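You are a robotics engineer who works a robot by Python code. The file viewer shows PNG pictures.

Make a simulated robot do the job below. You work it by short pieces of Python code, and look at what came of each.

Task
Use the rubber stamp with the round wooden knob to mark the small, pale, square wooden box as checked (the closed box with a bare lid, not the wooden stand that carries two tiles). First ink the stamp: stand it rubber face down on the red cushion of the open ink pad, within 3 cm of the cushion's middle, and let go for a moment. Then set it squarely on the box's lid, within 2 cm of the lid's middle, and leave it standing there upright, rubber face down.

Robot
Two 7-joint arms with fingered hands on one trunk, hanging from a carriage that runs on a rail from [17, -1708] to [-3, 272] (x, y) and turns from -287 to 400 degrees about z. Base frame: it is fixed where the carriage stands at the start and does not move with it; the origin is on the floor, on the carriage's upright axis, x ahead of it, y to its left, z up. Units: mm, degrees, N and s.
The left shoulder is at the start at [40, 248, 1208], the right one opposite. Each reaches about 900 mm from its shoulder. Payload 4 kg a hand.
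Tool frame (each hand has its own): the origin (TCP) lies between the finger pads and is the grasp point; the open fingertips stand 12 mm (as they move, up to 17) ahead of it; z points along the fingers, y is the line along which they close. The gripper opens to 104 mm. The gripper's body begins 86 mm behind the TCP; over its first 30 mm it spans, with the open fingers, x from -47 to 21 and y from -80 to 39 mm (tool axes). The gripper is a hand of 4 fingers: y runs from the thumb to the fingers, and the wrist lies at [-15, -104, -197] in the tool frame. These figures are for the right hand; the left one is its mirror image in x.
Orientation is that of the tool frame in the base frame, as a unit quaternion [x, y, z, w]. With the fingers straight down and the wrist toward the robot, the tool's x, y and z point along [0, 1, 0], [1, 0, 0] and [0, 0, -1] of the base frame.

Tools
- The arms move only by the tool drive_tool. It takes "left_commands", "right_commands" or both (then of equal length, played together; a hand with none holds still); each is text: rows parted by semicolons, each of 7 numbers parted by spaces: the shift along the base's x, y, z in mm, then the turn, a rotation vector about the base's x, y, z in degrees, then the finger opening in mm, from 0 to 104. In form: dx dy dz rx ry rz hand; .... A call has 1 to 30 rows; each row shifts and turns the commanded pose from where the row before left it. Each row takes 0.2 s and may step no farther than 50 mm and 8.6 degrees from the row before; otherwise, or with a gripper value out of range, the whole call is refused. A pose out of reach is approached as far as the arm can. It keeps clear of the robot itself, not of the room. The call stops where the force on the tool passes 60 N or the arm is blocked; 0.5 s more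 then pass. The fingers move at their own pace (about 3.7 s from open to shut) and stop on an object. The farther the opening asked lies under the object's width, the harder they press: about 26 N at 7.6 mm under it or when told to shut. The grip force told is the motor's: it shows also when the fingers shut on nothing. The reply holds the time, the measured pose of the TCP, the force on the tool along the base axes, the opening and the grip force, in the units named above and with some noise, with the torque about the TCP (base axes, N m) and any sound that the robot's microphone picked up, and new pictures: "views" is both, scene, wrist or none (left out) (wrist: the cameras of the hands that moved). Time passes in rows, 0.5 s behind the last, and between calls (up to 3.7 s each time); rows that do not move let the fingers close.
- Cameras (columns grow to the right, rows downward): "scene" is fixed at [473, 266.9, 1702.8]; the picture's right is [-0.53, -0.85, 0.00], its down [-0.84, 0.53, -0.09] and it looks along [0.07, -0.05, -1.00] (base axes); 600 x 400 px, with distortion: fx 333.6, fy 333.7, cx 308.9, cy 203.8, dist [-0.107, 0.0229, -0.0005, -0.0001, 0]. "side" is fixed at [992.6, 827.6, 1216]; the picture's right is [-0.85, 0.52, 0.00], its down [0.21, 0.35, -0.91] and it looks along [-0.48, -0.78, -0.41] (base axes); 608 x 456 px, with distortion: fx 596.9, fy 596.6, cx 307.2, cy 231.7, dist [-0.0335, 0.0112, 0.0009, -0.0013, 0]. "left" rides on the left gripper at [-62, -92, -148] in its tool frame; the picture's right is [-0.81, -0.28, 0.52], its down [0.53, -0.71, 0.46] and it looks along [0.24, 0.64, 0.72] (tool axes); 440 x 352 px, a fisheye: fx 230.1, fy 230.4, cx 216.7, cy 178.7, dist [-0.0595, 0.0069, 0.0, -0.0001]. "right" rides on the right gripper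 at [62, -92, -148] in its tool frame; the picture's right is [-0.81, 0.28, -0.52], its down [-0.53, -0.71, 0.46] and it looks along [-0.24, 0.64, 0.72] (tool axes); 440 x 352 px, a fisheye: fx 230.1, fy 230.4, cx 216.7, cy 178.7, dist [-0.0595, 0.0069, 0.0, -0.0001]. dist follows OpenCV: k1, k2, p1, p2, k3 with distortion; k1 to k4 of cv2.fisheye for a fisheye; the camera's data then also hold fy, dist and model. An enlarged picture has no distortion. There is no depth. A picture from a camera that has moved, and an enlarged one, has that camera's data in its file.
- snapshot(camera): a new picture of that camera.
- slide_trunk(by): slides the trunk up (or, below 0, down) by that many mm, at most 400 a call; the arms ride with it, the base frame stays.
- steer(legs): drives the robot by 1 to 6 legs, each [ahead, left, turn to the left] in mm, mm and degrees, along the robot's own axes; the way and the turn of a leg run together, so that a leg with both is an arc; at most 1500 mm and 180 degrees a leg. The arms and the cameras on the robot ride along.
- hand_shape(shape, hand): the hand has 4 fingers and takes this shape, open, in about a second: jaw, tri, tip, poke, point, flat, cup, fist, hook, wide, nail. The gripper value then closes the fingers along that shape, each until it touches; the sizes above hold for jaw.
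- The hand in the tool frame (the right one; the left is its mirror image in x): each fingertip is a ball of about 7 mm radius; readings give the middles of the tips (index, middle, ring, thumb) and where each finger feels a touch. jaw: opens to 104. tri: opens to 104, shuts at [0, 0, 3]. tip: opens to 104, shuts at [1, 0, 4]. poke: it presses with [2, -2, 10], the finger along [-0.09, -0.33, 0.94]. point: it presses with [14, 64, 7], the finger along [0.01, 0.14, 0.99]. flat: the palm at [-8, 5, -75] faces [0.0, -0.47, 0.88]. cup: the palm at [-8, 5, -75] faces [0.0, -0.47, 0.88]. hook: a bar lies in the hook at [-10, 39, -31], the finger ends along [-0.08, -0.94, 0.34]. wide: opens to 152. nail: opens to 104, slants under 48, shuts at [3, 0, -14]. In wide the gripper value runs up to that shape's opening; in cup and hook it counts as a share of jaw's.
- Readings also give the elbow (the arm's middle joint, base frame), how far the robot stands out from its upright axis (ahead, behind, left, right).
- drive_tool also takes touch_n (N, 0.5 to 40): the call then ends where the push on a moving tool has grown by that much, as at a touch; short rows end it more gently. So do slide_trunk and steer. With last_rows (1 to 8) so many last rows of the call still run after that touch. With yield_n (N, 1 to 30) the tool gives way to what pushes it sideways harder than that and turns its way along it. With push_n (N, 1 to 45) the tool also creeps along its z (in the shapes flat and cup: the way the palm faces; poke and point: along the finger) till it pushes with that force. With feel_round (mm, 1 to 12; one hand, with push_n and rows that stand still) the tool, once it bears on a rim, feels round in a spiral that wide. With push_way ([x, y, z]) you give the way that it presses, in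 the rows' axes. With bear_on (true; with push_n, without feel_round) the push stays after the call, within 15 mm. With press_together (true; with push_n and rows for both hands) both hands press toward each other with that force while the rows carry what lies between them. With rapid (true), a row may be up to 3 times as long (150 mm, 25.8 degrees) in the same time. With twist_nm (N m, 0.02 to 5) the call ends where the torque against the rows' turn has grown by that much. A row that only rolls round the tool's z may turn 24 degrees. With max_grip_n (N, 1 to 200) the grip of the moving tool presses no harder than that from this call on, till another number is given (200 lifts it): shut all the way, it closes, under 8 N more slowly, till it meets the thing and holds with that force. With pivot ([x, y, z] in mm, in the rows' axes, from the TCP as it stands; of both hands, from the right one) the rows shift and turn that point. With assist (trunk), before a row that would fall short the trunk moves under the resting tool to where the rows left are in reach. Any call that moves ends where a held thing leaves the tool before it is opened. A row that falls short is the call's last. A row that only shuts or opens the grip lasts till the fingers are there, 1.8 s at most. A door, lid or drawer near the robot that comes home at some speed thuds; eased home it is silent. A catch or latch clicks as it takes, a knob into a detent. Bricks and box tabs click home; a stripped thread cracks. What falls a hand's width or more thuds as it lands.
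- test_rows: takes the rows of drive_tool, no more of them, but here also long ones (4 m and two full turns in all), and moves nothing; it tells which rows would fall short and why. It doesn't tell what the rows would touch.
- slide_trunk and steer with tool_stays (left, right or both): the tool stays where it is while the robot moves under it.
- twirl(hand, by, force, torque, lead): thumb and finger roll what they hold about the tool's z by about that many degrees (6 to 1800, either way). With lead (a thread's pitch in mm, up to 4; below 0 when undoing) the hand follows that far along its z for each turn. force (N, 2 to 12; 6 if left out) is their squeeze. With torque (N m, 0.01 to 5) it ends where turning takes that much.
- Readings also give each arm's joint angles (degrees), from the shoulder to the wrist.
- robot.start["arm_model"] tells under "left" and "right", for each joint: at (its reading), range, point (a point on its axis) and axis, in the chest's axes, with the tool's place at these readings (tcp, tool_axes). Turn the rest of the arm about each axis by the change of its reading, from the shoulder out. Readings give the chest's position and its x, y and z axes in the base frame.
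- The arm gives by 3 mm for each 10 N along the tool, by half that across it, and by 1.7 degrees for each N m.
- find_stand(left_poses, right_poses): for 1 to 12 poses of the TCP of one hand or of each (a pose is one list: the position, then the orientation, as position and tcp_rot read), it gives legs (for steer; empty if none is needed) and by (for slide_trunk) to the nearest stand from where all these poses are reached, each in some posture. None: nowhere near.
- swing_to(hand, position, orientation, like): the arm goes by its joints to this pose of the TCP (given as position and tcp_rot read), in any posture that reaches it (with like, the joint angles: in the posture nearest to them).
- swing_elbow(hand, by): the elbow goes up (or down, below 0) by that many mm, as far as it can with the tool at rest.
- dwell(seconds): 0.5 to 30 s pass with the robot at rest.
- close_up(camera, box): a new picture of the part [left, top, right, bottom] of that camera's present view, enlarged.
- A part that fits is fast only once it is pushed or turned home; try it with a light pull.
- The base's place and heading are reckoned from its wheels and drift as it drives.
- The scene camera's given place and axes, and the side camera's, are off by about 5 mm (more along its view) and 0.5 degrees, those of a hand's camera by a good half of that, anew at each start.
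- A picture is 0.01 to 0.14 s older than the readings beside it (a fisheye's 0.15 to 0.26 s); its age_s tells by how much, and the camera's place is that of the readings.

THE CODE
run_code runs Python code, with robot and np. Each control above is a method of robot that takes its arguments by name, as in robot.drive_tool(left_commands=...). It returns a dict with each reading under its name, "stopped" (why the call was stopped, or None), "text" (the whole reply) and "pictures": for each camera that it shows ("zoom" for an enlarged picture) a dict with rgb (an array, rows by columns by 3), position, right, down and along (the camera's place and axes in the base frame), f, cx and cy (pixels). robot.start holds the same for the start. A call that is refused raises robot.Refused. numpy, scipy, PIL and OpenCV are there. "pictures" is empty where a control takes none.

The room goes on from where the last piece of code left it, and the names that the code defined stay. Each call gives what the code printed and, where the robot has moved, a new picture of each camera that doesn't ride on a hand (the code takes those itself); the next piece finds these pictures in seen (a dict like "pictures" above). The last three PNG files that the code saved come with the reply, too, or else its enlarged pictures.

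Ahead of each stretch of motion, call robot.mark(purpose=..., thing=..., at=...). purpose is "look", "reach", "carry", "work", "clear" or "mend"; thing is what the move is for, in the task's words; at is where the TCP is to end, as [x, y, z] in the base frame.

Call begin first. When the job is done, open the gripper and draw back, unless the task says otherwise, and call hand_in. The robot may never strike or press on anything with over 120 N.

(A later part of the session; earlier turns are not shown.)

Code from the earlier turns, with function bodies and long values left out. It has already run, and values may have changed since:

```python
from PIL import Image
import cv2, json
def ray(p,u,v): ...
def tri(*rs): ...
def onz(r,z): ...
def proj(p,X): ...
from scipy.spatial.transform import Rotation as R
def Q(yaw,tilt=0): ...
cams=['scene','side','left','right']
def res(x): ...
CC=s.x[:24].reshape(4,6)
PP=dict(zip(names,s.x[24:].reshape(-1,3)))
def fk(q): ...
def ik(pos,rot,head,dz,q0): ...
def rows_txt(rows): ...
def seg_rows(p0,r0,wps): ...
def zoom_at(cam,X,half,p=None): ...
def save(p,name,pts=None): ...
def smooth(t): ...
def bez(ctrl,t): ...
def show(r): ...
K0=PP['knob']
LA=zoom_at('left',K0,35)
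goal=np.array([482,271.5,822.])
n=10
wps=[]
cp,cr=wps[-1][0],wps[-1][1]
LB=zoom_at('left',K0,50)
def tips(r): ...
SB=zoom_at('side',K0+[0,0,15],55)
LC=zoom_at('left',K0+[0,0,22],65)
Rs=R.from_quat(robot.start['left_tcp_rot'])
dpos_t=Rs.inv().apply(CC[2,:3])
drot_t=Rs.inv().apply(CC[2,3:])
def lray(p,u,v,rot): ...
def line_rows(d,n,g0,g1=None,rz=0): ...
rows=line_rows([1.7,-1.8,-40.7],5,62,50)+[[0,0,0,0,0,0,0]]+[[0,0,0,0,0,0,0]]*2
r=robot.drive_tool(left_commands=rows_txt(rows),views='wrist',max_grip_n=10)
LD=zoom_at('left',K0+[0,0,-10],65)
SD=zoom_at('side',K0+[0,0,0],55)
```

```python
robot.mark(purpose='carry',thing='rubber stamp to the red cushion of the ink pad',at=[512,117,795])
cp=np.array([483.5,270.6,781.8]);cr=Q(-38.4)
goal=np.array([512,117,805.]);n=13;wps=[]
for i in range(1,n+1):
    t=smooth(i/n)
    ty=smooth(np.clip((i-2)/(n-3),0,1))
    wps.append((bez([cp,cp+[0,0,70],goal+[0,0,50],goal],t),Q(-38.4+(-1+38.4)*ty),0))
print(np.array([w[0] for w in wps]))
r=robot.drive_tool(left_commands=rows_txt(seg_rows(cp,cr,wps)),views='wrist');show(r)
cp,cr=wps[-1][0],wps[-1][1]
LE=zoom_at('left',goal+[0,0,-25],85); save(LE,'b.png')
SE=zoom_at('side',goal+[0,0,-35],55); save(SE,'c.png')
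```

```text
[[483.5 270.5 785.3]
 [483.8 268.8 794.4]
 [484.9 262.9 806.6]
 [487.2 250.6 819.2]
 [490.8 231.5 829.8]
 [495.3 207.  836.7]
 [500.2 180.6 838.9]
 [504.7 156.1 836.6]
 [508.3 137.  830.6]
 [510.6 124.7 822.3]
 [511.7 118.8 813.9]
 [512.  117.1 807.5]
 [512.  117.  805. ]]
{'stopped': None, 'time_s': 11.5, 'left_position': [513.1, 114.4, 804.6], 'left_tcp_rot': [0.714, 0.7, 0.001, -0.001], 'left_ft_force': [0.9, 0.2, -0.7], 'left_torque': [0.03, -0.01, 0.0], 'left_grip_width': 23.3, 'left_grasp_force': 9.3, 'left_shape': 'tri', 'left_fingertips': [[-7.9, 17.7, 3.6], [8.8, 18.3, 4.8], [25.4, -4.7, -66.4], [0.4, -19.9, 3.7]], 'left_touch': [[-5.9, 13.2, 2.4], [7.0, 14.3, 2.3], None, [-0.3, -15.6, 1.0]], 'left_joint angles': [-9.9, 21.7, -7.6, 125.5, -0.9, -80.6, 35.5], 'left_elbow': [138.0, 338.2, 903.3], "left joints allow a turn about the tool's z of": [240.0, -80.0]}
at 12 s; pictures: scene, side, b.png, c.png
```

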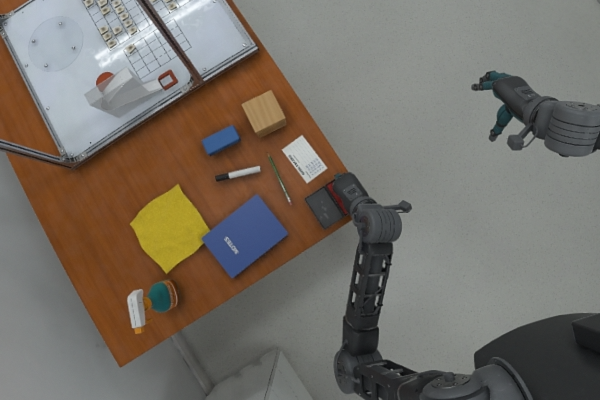

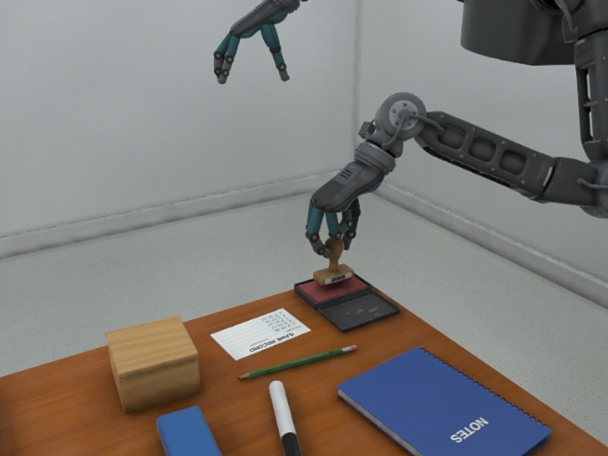

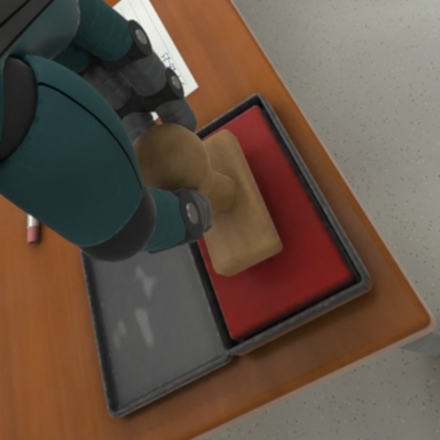

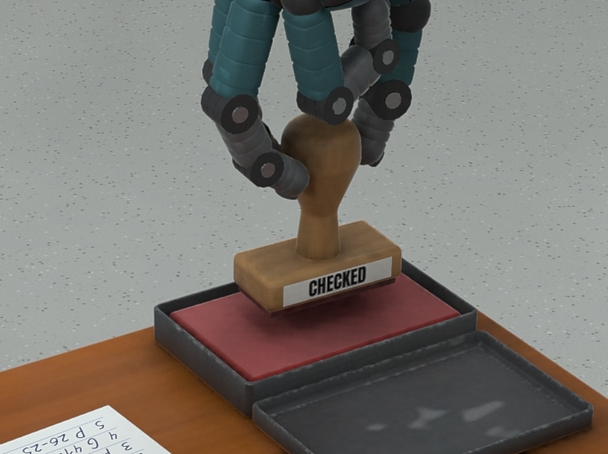

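```python
rot=R.from_quat(r['left_tcp_rot'])
cs=[onz(lray(LE,u,v,rot),733) for u,v in [(255,104),(358,281),(233,340)]]
print(cs,(cs[0]+cs[2])/2)
rows=[[-0.5,1.2,-4,0,0,0,0],[-0.3,0.8,-3,0,0,0,0]]+[[0,0,-1.5,0,0,0,0]]*9
r=robot.drive_tool(left_commands=rows_txt(rows),views='wrist',touch_n=3);show(r)
LF=zoom_at('left',goal+[0,0,-35],85); save(LF,'b.png')
SF=zoom_at('side',goal+[0,0,-35],55); save(SF,'c.png')
```

```text
[array([564.9,  85.5, 733. ]), array([463.8,  83.4, 733. ]), array([465.5, 145.4, 733. ])] [515.2 115.4 733. ]
{'stopped': "stopped in row 8 (left hand): the force on the tool changed by as much as was asked; the commanded pose now lies on the row's line, as far along as the tool got", 'time_s': 13.6, 'left_position': [512.5, 118.0, 792.3], 'left_tcp_rot': [0.715, 0.699, 0.001, 0.001], 'left_ft_force': [-0.2, 0.0, -0.8], 'left_torque': [-0.01, 0.03, 0.02], 'left_grip_width': 24.2, 'left_grasp_force': 9.9, 'left_shape': 'tri', 'left_fingertips': [[-7.8, 16.5, 3.8], [8.8, 18.3, 4.8], [25.4, -4.7, -66.4], [0.4, -19.9, 3.7]], 'left_touch': [[-5.7, 12.3, 1.5], [6.9, 13.8, 2.5], None, [1.0, -15.2, 0.7]], 'left_joint angles': [-11.0, 21.6, -7.5, 124.4, -1.3, -78.6, 35.8], 'left_elbow': [132.6, 339.5, 905.9], "left joints allow a turn about the tool's z of": [240.0, -80.0]}
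at 14 s; pictures: scene, side, b.png, c.png
```

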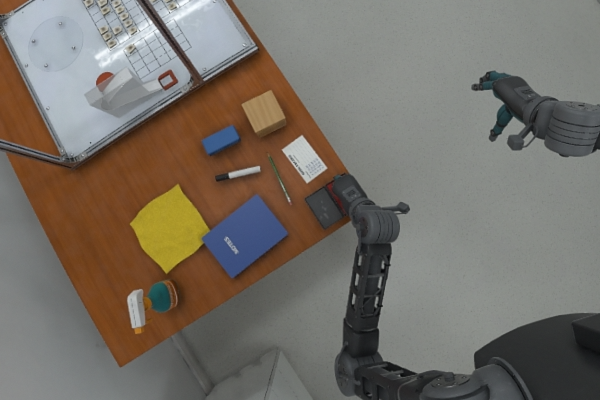

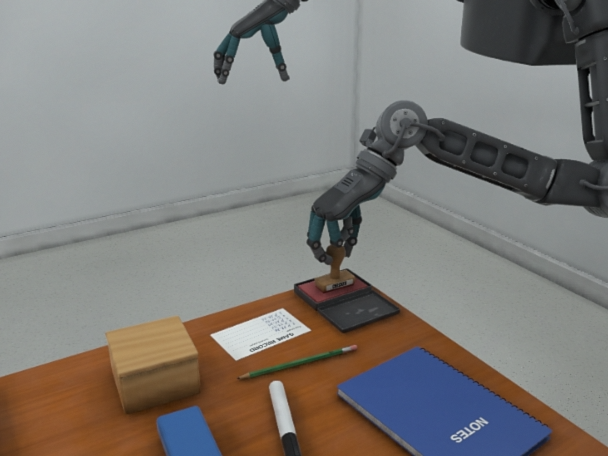

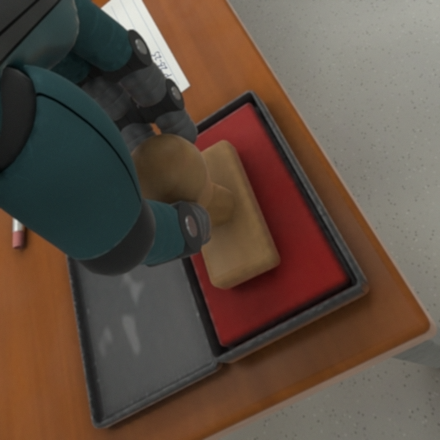

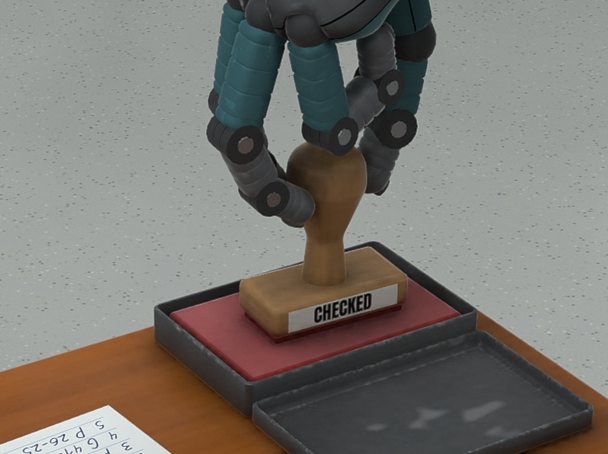

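```python
robot.mark(purpose='clear',thing='rubber stamp, let go on the red cushion',at=[512.5,118,792])
rows=[[0,0,0,0,0,0,52]]+[[0,0,0,0,0,0,52]]*6
r=robot.drive_tool(left_commands=rows_txt(rows),views='wrist');show(r)
LG=zoom_at('left',goal+[0,0,-35],85); save(LG,'b.png')
SG=zoom_at('side',goal+[0,0,-35],55); save(SG,'c.png')
```

```text
{'stopped': None, 'time_s': 16.0, 'left_position': [512.6, 118.0, 792.4], 'left_tcp_rot': [0.715, 0.699, 0.001, 0.001], 'left_ft_force': [0.4, -0.3, -0.1], 'left_mean force': [-0.06, -0.03, 0.01], 'left_torque': [0.03, -0.01, -0.04], 'left_grip_width': 52.2, 'left_grasp_force': 0.2, 'left_shape': 'tri', 'left_fingertips': [[-8.5, 33.5, 3.9], [8.8, 33.1, 4.2], [24.9, -7.2, -54.9], [0.2, -34.3, 3.7]], 'left_joint angles': [-11.0, 21.6, -7.5, 124.4, -1.3, -78.6, 35.8], 'left_elbow': [132.6, 339.5, 905.9], "left joints allow a turn about the tool's z of": [240.0, -80.0]}
at 16 s; pictures: scene, side, b.png, c.png
```

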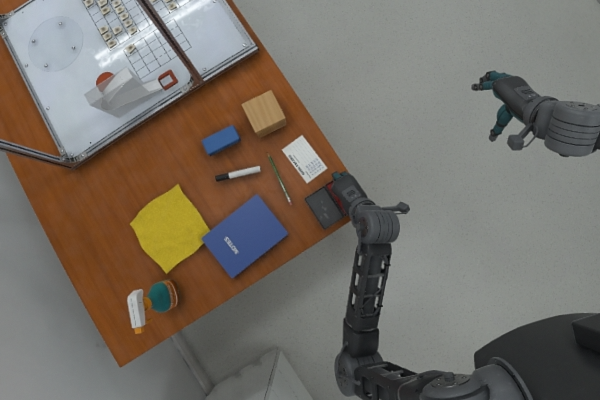

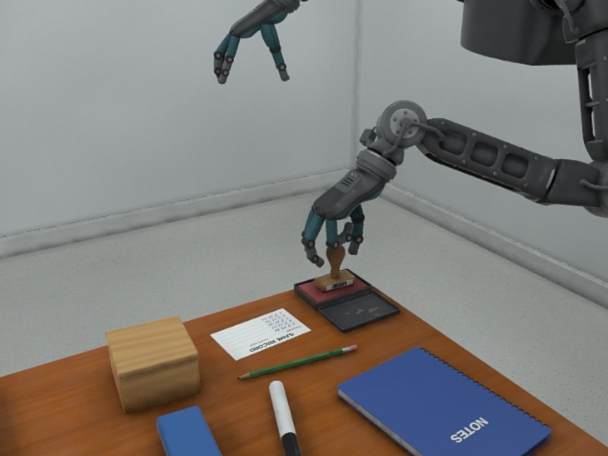

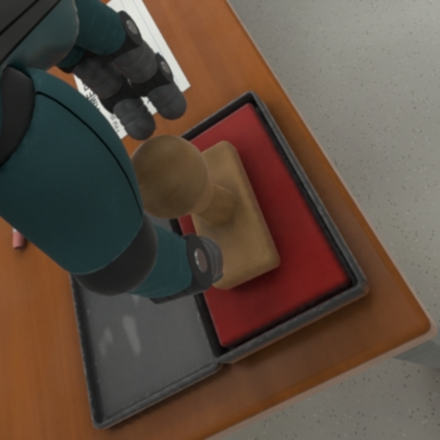

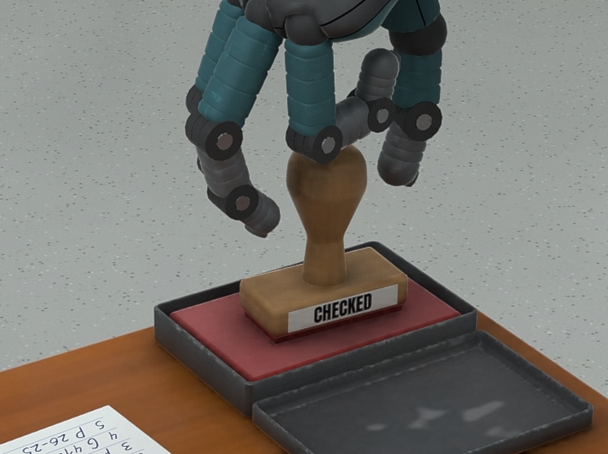

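```python
rot=R.from_quat(r['left_tcp_rot'])
def cray(c,p,u,v):
    i=cams.index(c);o,d=ray(p,u,v);return o+CC[i,:3],R.from_rotvec(CC[i,3:],degrees=True).apply(d)
print('knob',tri(lray(LG,168,177,rot),cray('side',SG,327,180)),'cushion',np.mean([PP[k] for k in('c0','c1','c2','c3')],0))
a,b=[onz(lray(LG,u,v,rot),745) for u,v in [(235,146),(279,258)]];print('yaw',np.degrees(np.arctan2(*(a-b)[1::-1])))
a,b=[onz(cray('side',SG,u,v),738) for u,v in [(289,333),(397,304)]];print('yaw',np.degrees(np.arctan2(*(a-b)[1::-1])))
robot.mark(purpose='reach',thing='rubber stamp',at=[512.5,118,792])
r=robot.drive_tool(left_commands=rows_txt([[0,0,0,0,0,0,0]]*2),views='wrist',max_grip_n=10);show(r)
SH=zoom_at('side',goal+[0,0,-35],55); save(SH,'c.png')
```

```text
knob (array([511.2, 119.3, 793.5]), [1.6, 1.6]) cushion [511.6 117.2 732.9]
yaw -3.886696319593748
yaw -2.8839612740048106
{'stopped': None, 'time_s': 18.4, 'left_position': [512.5, 118.0, 792.3], 'left_tcp_rot': [0.715, 0.699, 0.001, 0.0], 'left_ft_force': [0.3, 0.4, 0.3], 'left_mean force': [0.1, 0.13, -0.04], 'left_torque': [0.01, 0.0, -0.01], 'left_grip_width': 22.4, 'left_grasp_force': 8.1, 'left_shape': 'tri', 'left_fingertips': [[-8.2, 16.8, 3.9], [9.4, 18.5, 4.8], [25.3, -7.6, -61.7], [0.2, -20.1, 2.1]], 'left_touch': [[-5.8, 13.6, 1.7], [7.0, 12.3, 1.8], None, [-0.1, -15.8, 1.3]], 'left_joint angles': [-11.0, 21.6, -7.5, 124.4, -1.3, -78.6, 35.8], 'left_elbow': [132.6, 339.5, 905.9], "left joints allow a turn about the tool's z of": [240.0, -80.0]}
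at 18 s; pictures: scene, side, c.png
```

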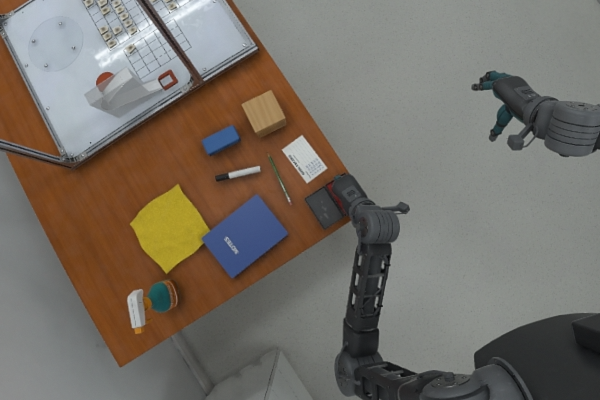

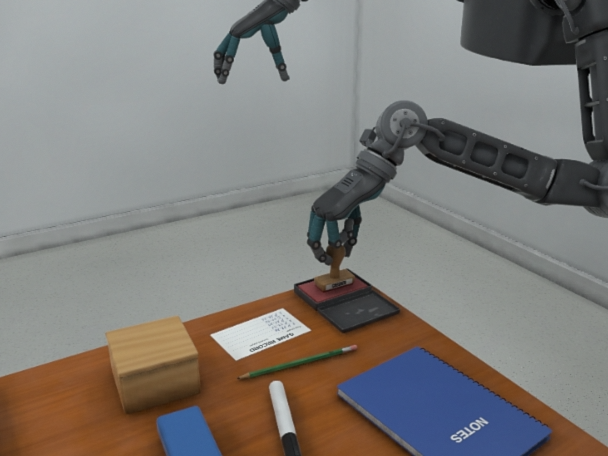

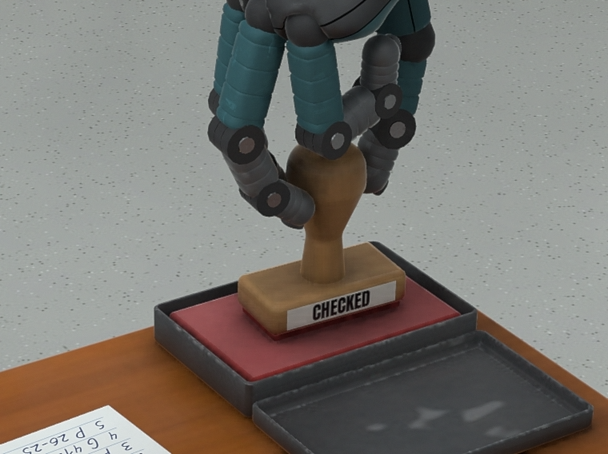

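```python
robot.mark(purpose='carry',thing='inked rubber stamp to the lid of the wooden box',at=[837.5,191,841])
cp=np.array(r['left_position']);cr=Q(-1.3)
goal=np.array([837.5,191,855.]);n=17;wps=[]
for i in range(1,n+1):
    t=smooth(i/n)
    wps.append((bez([cp,cp+[0,0,115],goal+[-20,-4,65],goal],t),Q(-1.3-2.7*t),0))
print(np.array([w[0] for w in wps]))
txt=rows_txt(seg_rows(cp,cr,wps))
t_=robot.test_rows(left_commands=txt)['text'];print(t_)
if t_.startswith('every row'):
    r=robot.drive_tool(left_commands=txt,views='wrist');show(r)
    LI=zoom_at('left',goal+[0,0,-50],85); save(LI,'b.png')
    SI=zoom_at('side',goal+[0,0,-45],75); save(SI,'c.png')
    TI=zoom_at('scene',goal+[0,0,-45],40); save(TI,'a.png')
```

```text
[[512.6 118.  795.7]
 [513.8 118.3 805.1]
 [518.4 119.3 818.7]
 [528.8 121.7 834.7]
 [547.  125.8 851.1]
 [573.5 131.8 866.4]
 [607.5 139.5 879.1]
 [646.8 148.3 888.1]
 [688.3 157.7 893.1]
 [728.6 166.8 894. ]
 [764.3 174.8 891.1]
 [793.1 181.2 885.3]
 [814.  185.9 877.7]
 [827.1 188.8 869.5]
 [834.  190.3 862.1]
 [836.8 190.9 856.9]
 [837.5 191.  855. ]]
every row is in reach
left fingertips at the last pose, as now bent (base frame): [[852.0, 182.0, 852.0], [854.0, 199.0, 852.0], [830.0, 216.0, 918.0], [816.0, 192.0, 853.0]]
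{'stopped': None, 'time_s': 22.3, 'left_position': [836.2, 190.6, 855.6], 'left_tcp_rot': [0.731, 0.683, 0.0, -0.001], 'left_ft_force': [0.0, -1.1, -0.4], 'left_torque': [0.02, -0.04, 0.01], 'left_grip_width': 22.7, 'left_grasp_force': 10.1, 'left_shape': 'tri', 'left_fingertips': [[-9.2, 15.8, 2.6], [8.7, 17.5, 4.7], [25.6, -5.4, -65.8], [0.2, -20.1, 2.1]], 'left_touch': [[-6.8, 11.9, 2.0], [8.2, 12.8, 2.1], None, [0.8, -15.7, 1.0]], 'left_joint angles': [45.8, 23.8, -6.1, 53.4, 16.9, -62.9, 6.8], 'left_elbow': [382.9, 262.2, 1022.2], "left joints allow a turn about the tool's z of": [40.0, -60.0]}
at 22 s; pictures: scene, side, b.png, c.png, a.png
```

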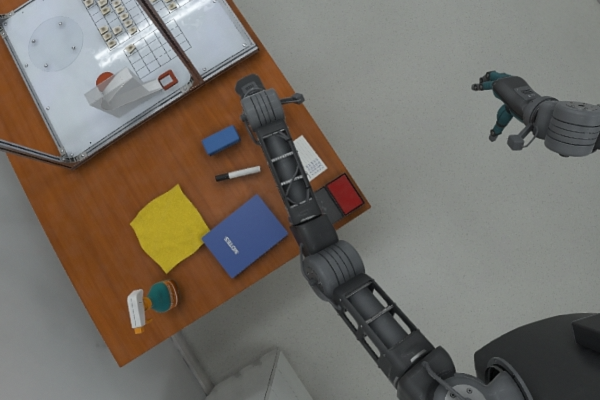

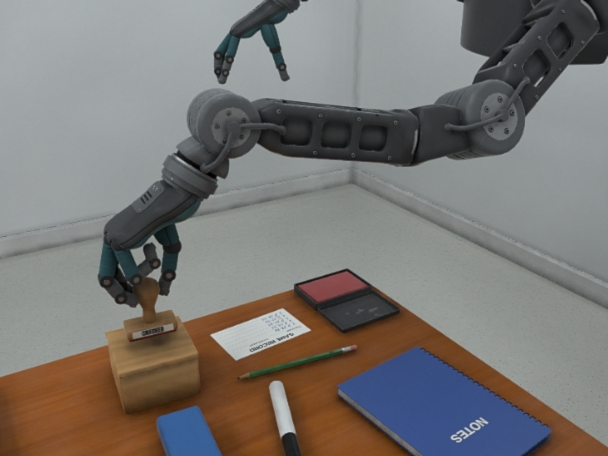

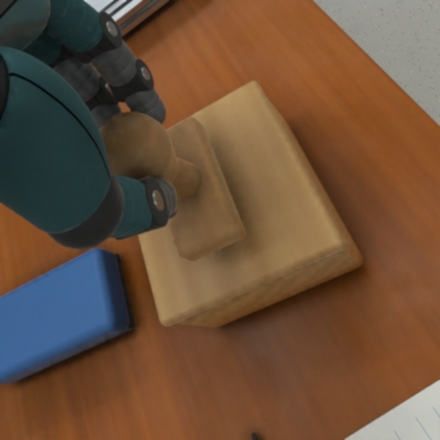

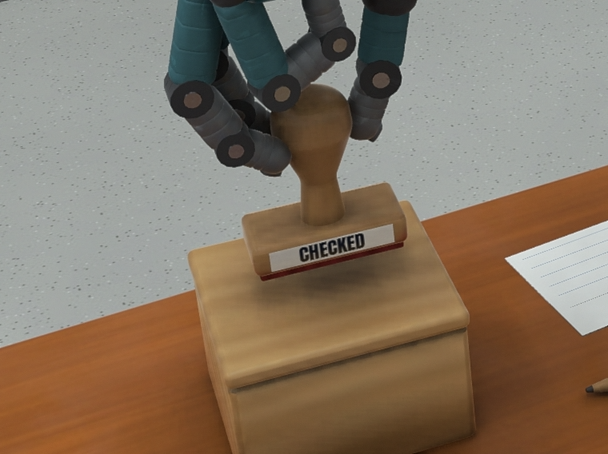

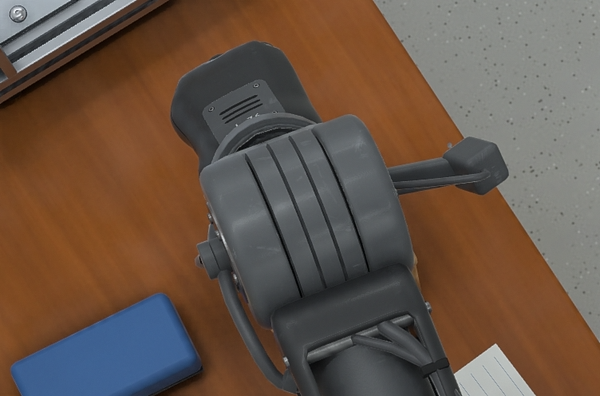

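```python
rot=R.from_quat(r['left_tcp_rot'])
B=[tri(lray(LI,*a,rot),cray('side',SI,*b)) for a,b in [((256,81),(188,252)),((360,257),(409,202)),((161,322),(469,318))]]
print(B,(B[0][0]+B[2][0])/2)
kn=tri(lray(LI,136,151,rot),cray('side',SI,311,124));print('knob',kn)
S=[tri(lray(LI,*a,rot),cray('side',SI,*b)) for a,b in [((196,117),(241,217)),((240,232),(389,182)),((182,257),(406,217))]]
print(S,(S[0][0]+S[2][0])/2)
d=S[0][0]-S[1][0];print(np.degrees(np.arctan2(d[1],d[0])))
d=B[0][0]-B[1][0];print(np.degrees(np.arctan2(d[1],d[0])))
SJ=zoom_at('side',goal+[0,0,-35],42); save(SJ,'c.png',[goal+[0,0,-k] for k in range(-15,75,10)])
LJ=zoom_at('left',goal+[0,0,-35],45); save(LJ,'b.png')
```

```text
[(array([880. , 138.2, 779.9]), [0.4, 0.4]), (array([781.9, 145. , 776.9]), [1.2, 1.2]), (array([795.9, 243.1, 779.7]), [2.4, 2.4])] [838.  190.7 779.8]
knob (array([835.4, 190.9, 856.4]), [1.1, 1.1])
[(array([862.9, 172. , 810.8]), [0.4, 0.4]), (array([802.6, 178.9, 812.3]), [1.1, 1.1]), (array([806.1, 207.4, 811.8]), [1.7, 1.7])] [834.5 189.7 811.3]
-6.594970939999794
-3.9488666135535526
at 22 s; pictures: c.png, b.png
```

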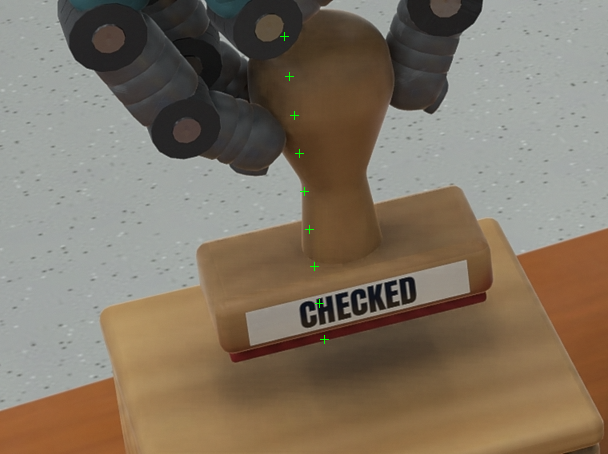

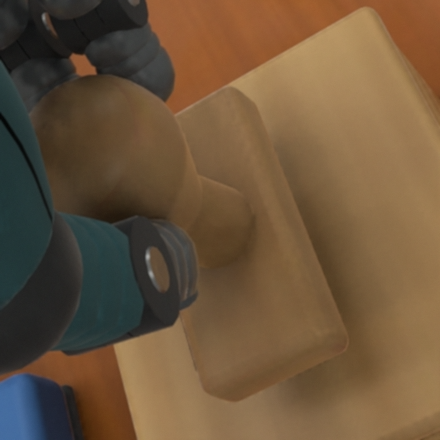

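```python
rows=[[1.2,0.3,-4,0,0,0.5,0],[1.0,0.3,-4,0,0,0.5,0],[0.3,0,-2.5,0,0,0,0]]+[[0,0,-1.5,0,0,0,0]]*8
r=robot.drive_tool(left_commands=rows_txt(rows),views='wrist',touch_n=3);show(r)
LK=zoom_at('left',goal+[0,0,-55],95); save(LK,'b.png')
SK=zoom_at('side',goal+[0,0,-50],70); save(SK,'c.png')
```

```text
{'stopped': "stopped in row 9 (left hand): the force on the tool changed by as much as was asked; the commanded pose now lies on the row's line, as far along as the tool got", 'time_s': 24.5, 'left_position': [838.5, 191.6, 841.1], 'left_tcp_rot': [0.725, 0.689, 0.001, 0.0], 'left_ft_force': [0.3, -0.2, -0.9], 'left_torque': [-0.02, -0.02, 0.03], 'left_grip_width': 24.5, 'left_grasp_force': 9.6, 'left_shape': 'tri', 'left_fingertips': [[-9.2, 15.8, 2.6], [9.1, 16.5, 2.7], [25.6, -5.4, -65.8], [0.6, -20.2, 2.2]], 'left_touch': [[-6.3, 12.3, 2.5], [6.9, 12.8, 2.6], None, [-0.1, -14.5, 1.3]], 'left_joint angles': [46.1, 23.2, -6.3, 50.5, 16.0, -60.6, 7.5], 'left_elbow': [385.9, 256.6, 1022.3], "left joints allow a turn about the tool's z of": [40.0, -50.0]}
at 25 s; pictures: scene, side, b.png, c.png
```

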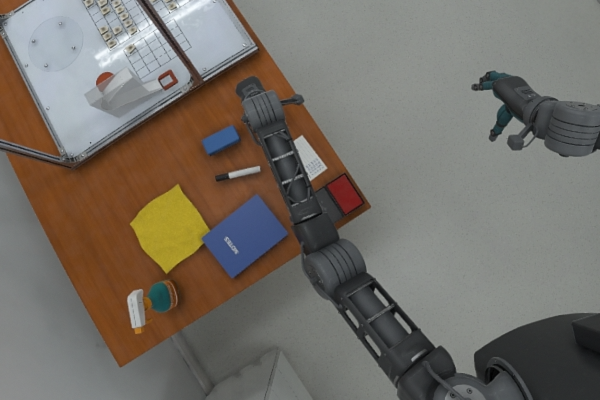

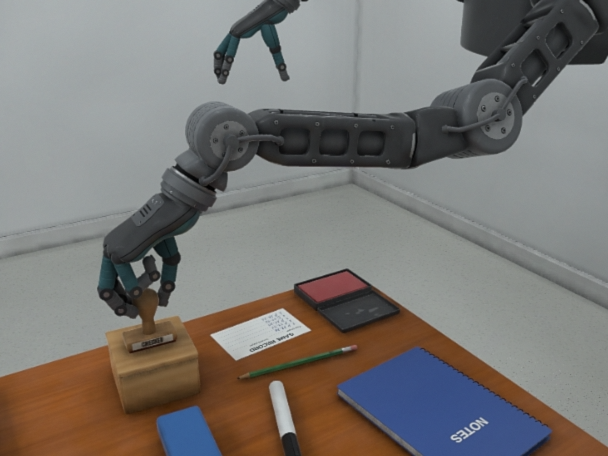

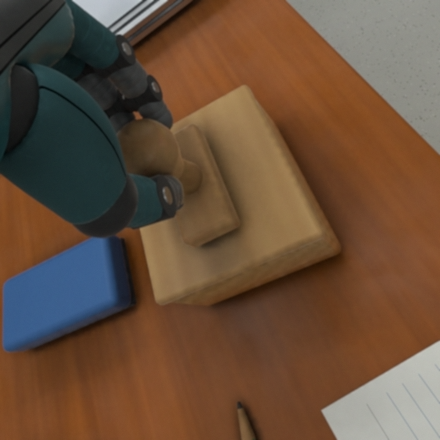

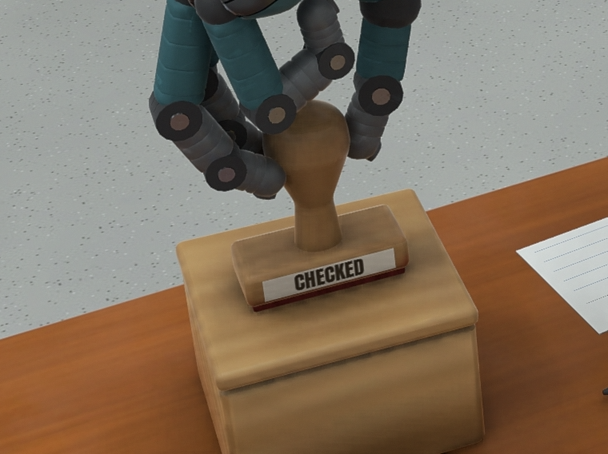

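```python
end=np.array([685,205,950.])
robot.mark(purpose='clear',thing='rubber stamp standing on the box lid',at=[685,205,950])
cp=np.array(r['left_position']);cr=Q(-3);n=11;wps=[]
for i in range(1,n+1):
    t=smooth(i/n)
    wps.append((bez([cp,cp+[0,0,70],cp+[-15,0,108],end],t),cr,56+(104-56)*i/n))
rows=[[0,0,0,0,0,0,56]]+seg_rows(cp,cr,wps)
txt=rows_txt(rows)
t_=robot.test_rows(left_commands=txt)['text'];print(t_)
if t_.startswith('every row'):
    r=robot.drive_tool(left_commands=txt,views='wrist');print(r['text'])
    c=np.array([837,192,795.])
    LM=zoom_at('left',c,55); save(LM,'b.png')
    SM=zoom_at('side',c,75); save(SM,'c.png')
    TM=robot.close_up(camera='scene', box=[220,75,310,155])['pictures']['zoom']; save(TM,'a.png')
```

```text
every row is in reach
left fingertips at the last pose, as now bent (base frame): [[700.0, 195.0, 947.0], [702.0, 213.0, 947.0], [681.0, 230.0, 1016.0], [665.0, 206.0, 948.0]]
time_s: 28.2
left_position: [684.2, 204.7, 950.3]
left_tcp_rot: [0.725, 0.689, 0.001, 0.0]
left_ft_force: [0.1, 0.0, 0.0]
left_torque: [0.0, 0.03, 0.03]
left_grip_width: 97.5
left_grasp_force: 0.0
left_shape: tri
left_fingertips: [[-8.6, 55.2, 4.1], [8.9, 58.7, 4.0], [25.5, -7.3, -55.1], [0.1, -59.0, 1.9]]
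left_joint angles: [21.9, 30.1, 3.9, 104.3, 20.1, -91.1, 17.0]
left_elbow: [298.3, 332.4, 959.1]
right_position: [491.6, -199.3, 1023.4]
right_tcp_rot: [0.817, 0.577, 0.001, 0.0]
right_ft_force: [0.5, 0.3, -0.1]
right_torque: [0.01, -0.03, 0.01]
right_grip_width: 103.8
right_grasp_force: 0.1
right_shape: jaw
right_fingertips: [[6.2, 58.6, 3.9], [-10.8, 59.3, 4.4], [-27.9, 59.9, 0.2], [0.7, -58.8, 1.7]]
right_joint angles: [90.6, 29.3, -88.9, 110.0, -125.6, 85.3, -98.2]
right_elbow: [189.5, -470.3, 1214.3]
left joints allow a turn about the tool's z of: [190.0, -180.0]
trunk travel left (down, up): [-330.0, 433.0]
robot x, y, heading: [-2.7, 0.0, -19.5]
stands out: [649.0, 94.0, 480.0, 441.0]
chest position: [0.0, -0.8, 1207.6]
chest axes: [[0.9426, -0.3338, 0.0], [0.3338, 0.9426, 0.0], [0.0, 0.0, 1.0]]
at 29 s; pictures: scene, side, b.png, c.png, a.png
```

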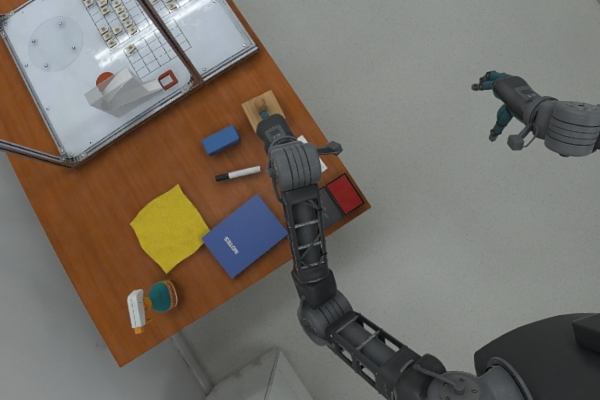

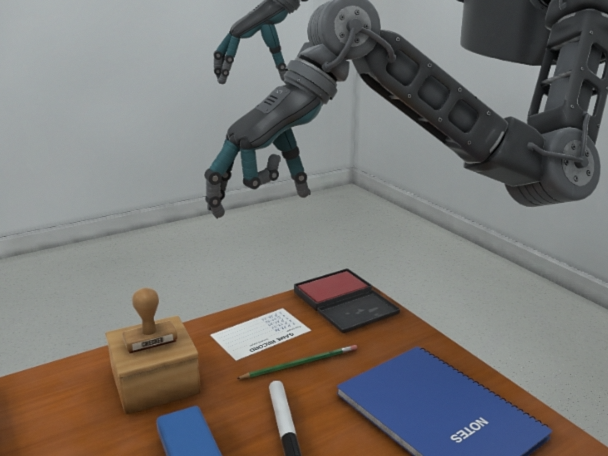

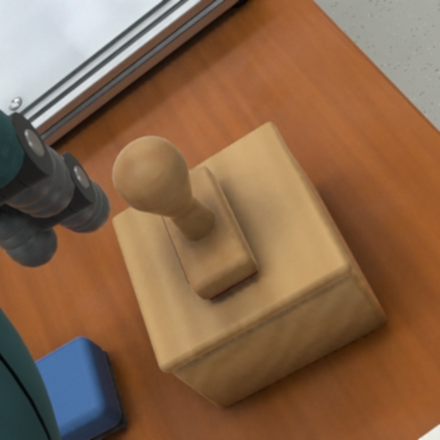

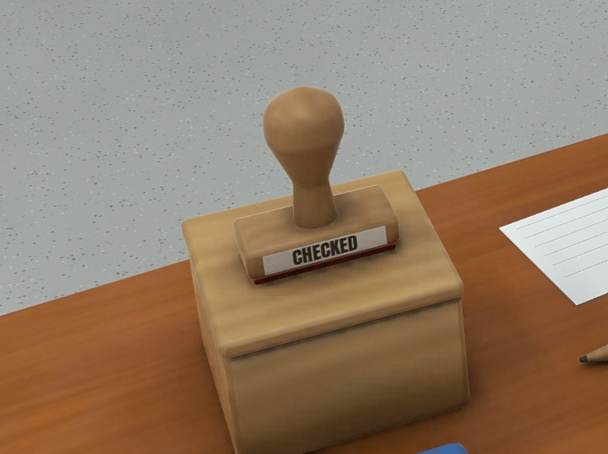

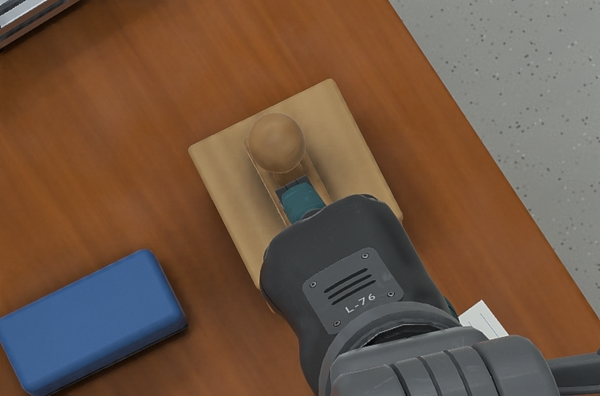

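```python
kn,e=tri(cray('scene',TM,276,143),cray('side',SM,304,123))
mid=np.mean([PP[k] for k in('b0','b1','b2','b3')],0)
print(kn,e,mid,np.linalg.norm((kn-mid)[:2]))
zz=robot.close_up(camera='side', box=[285,255,410,345])
```

```text
[836.5 194.5 844.3] [0.6, 0.6] [836.8 192.  780.8] 2.5270170482387733
at 31 s; pictures: 084_zoom.png
```

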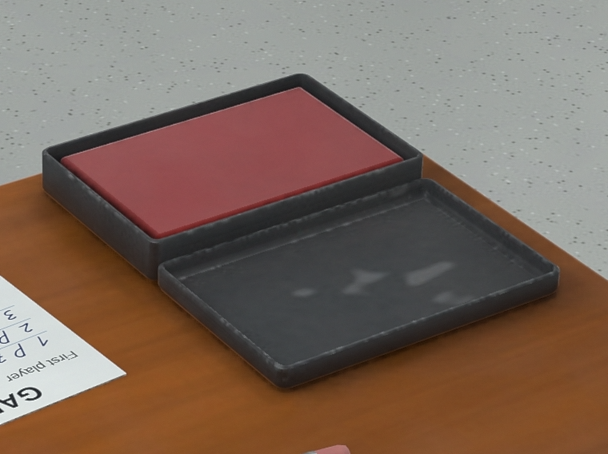

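Request:
hand_in()

```text
Handed in.
```

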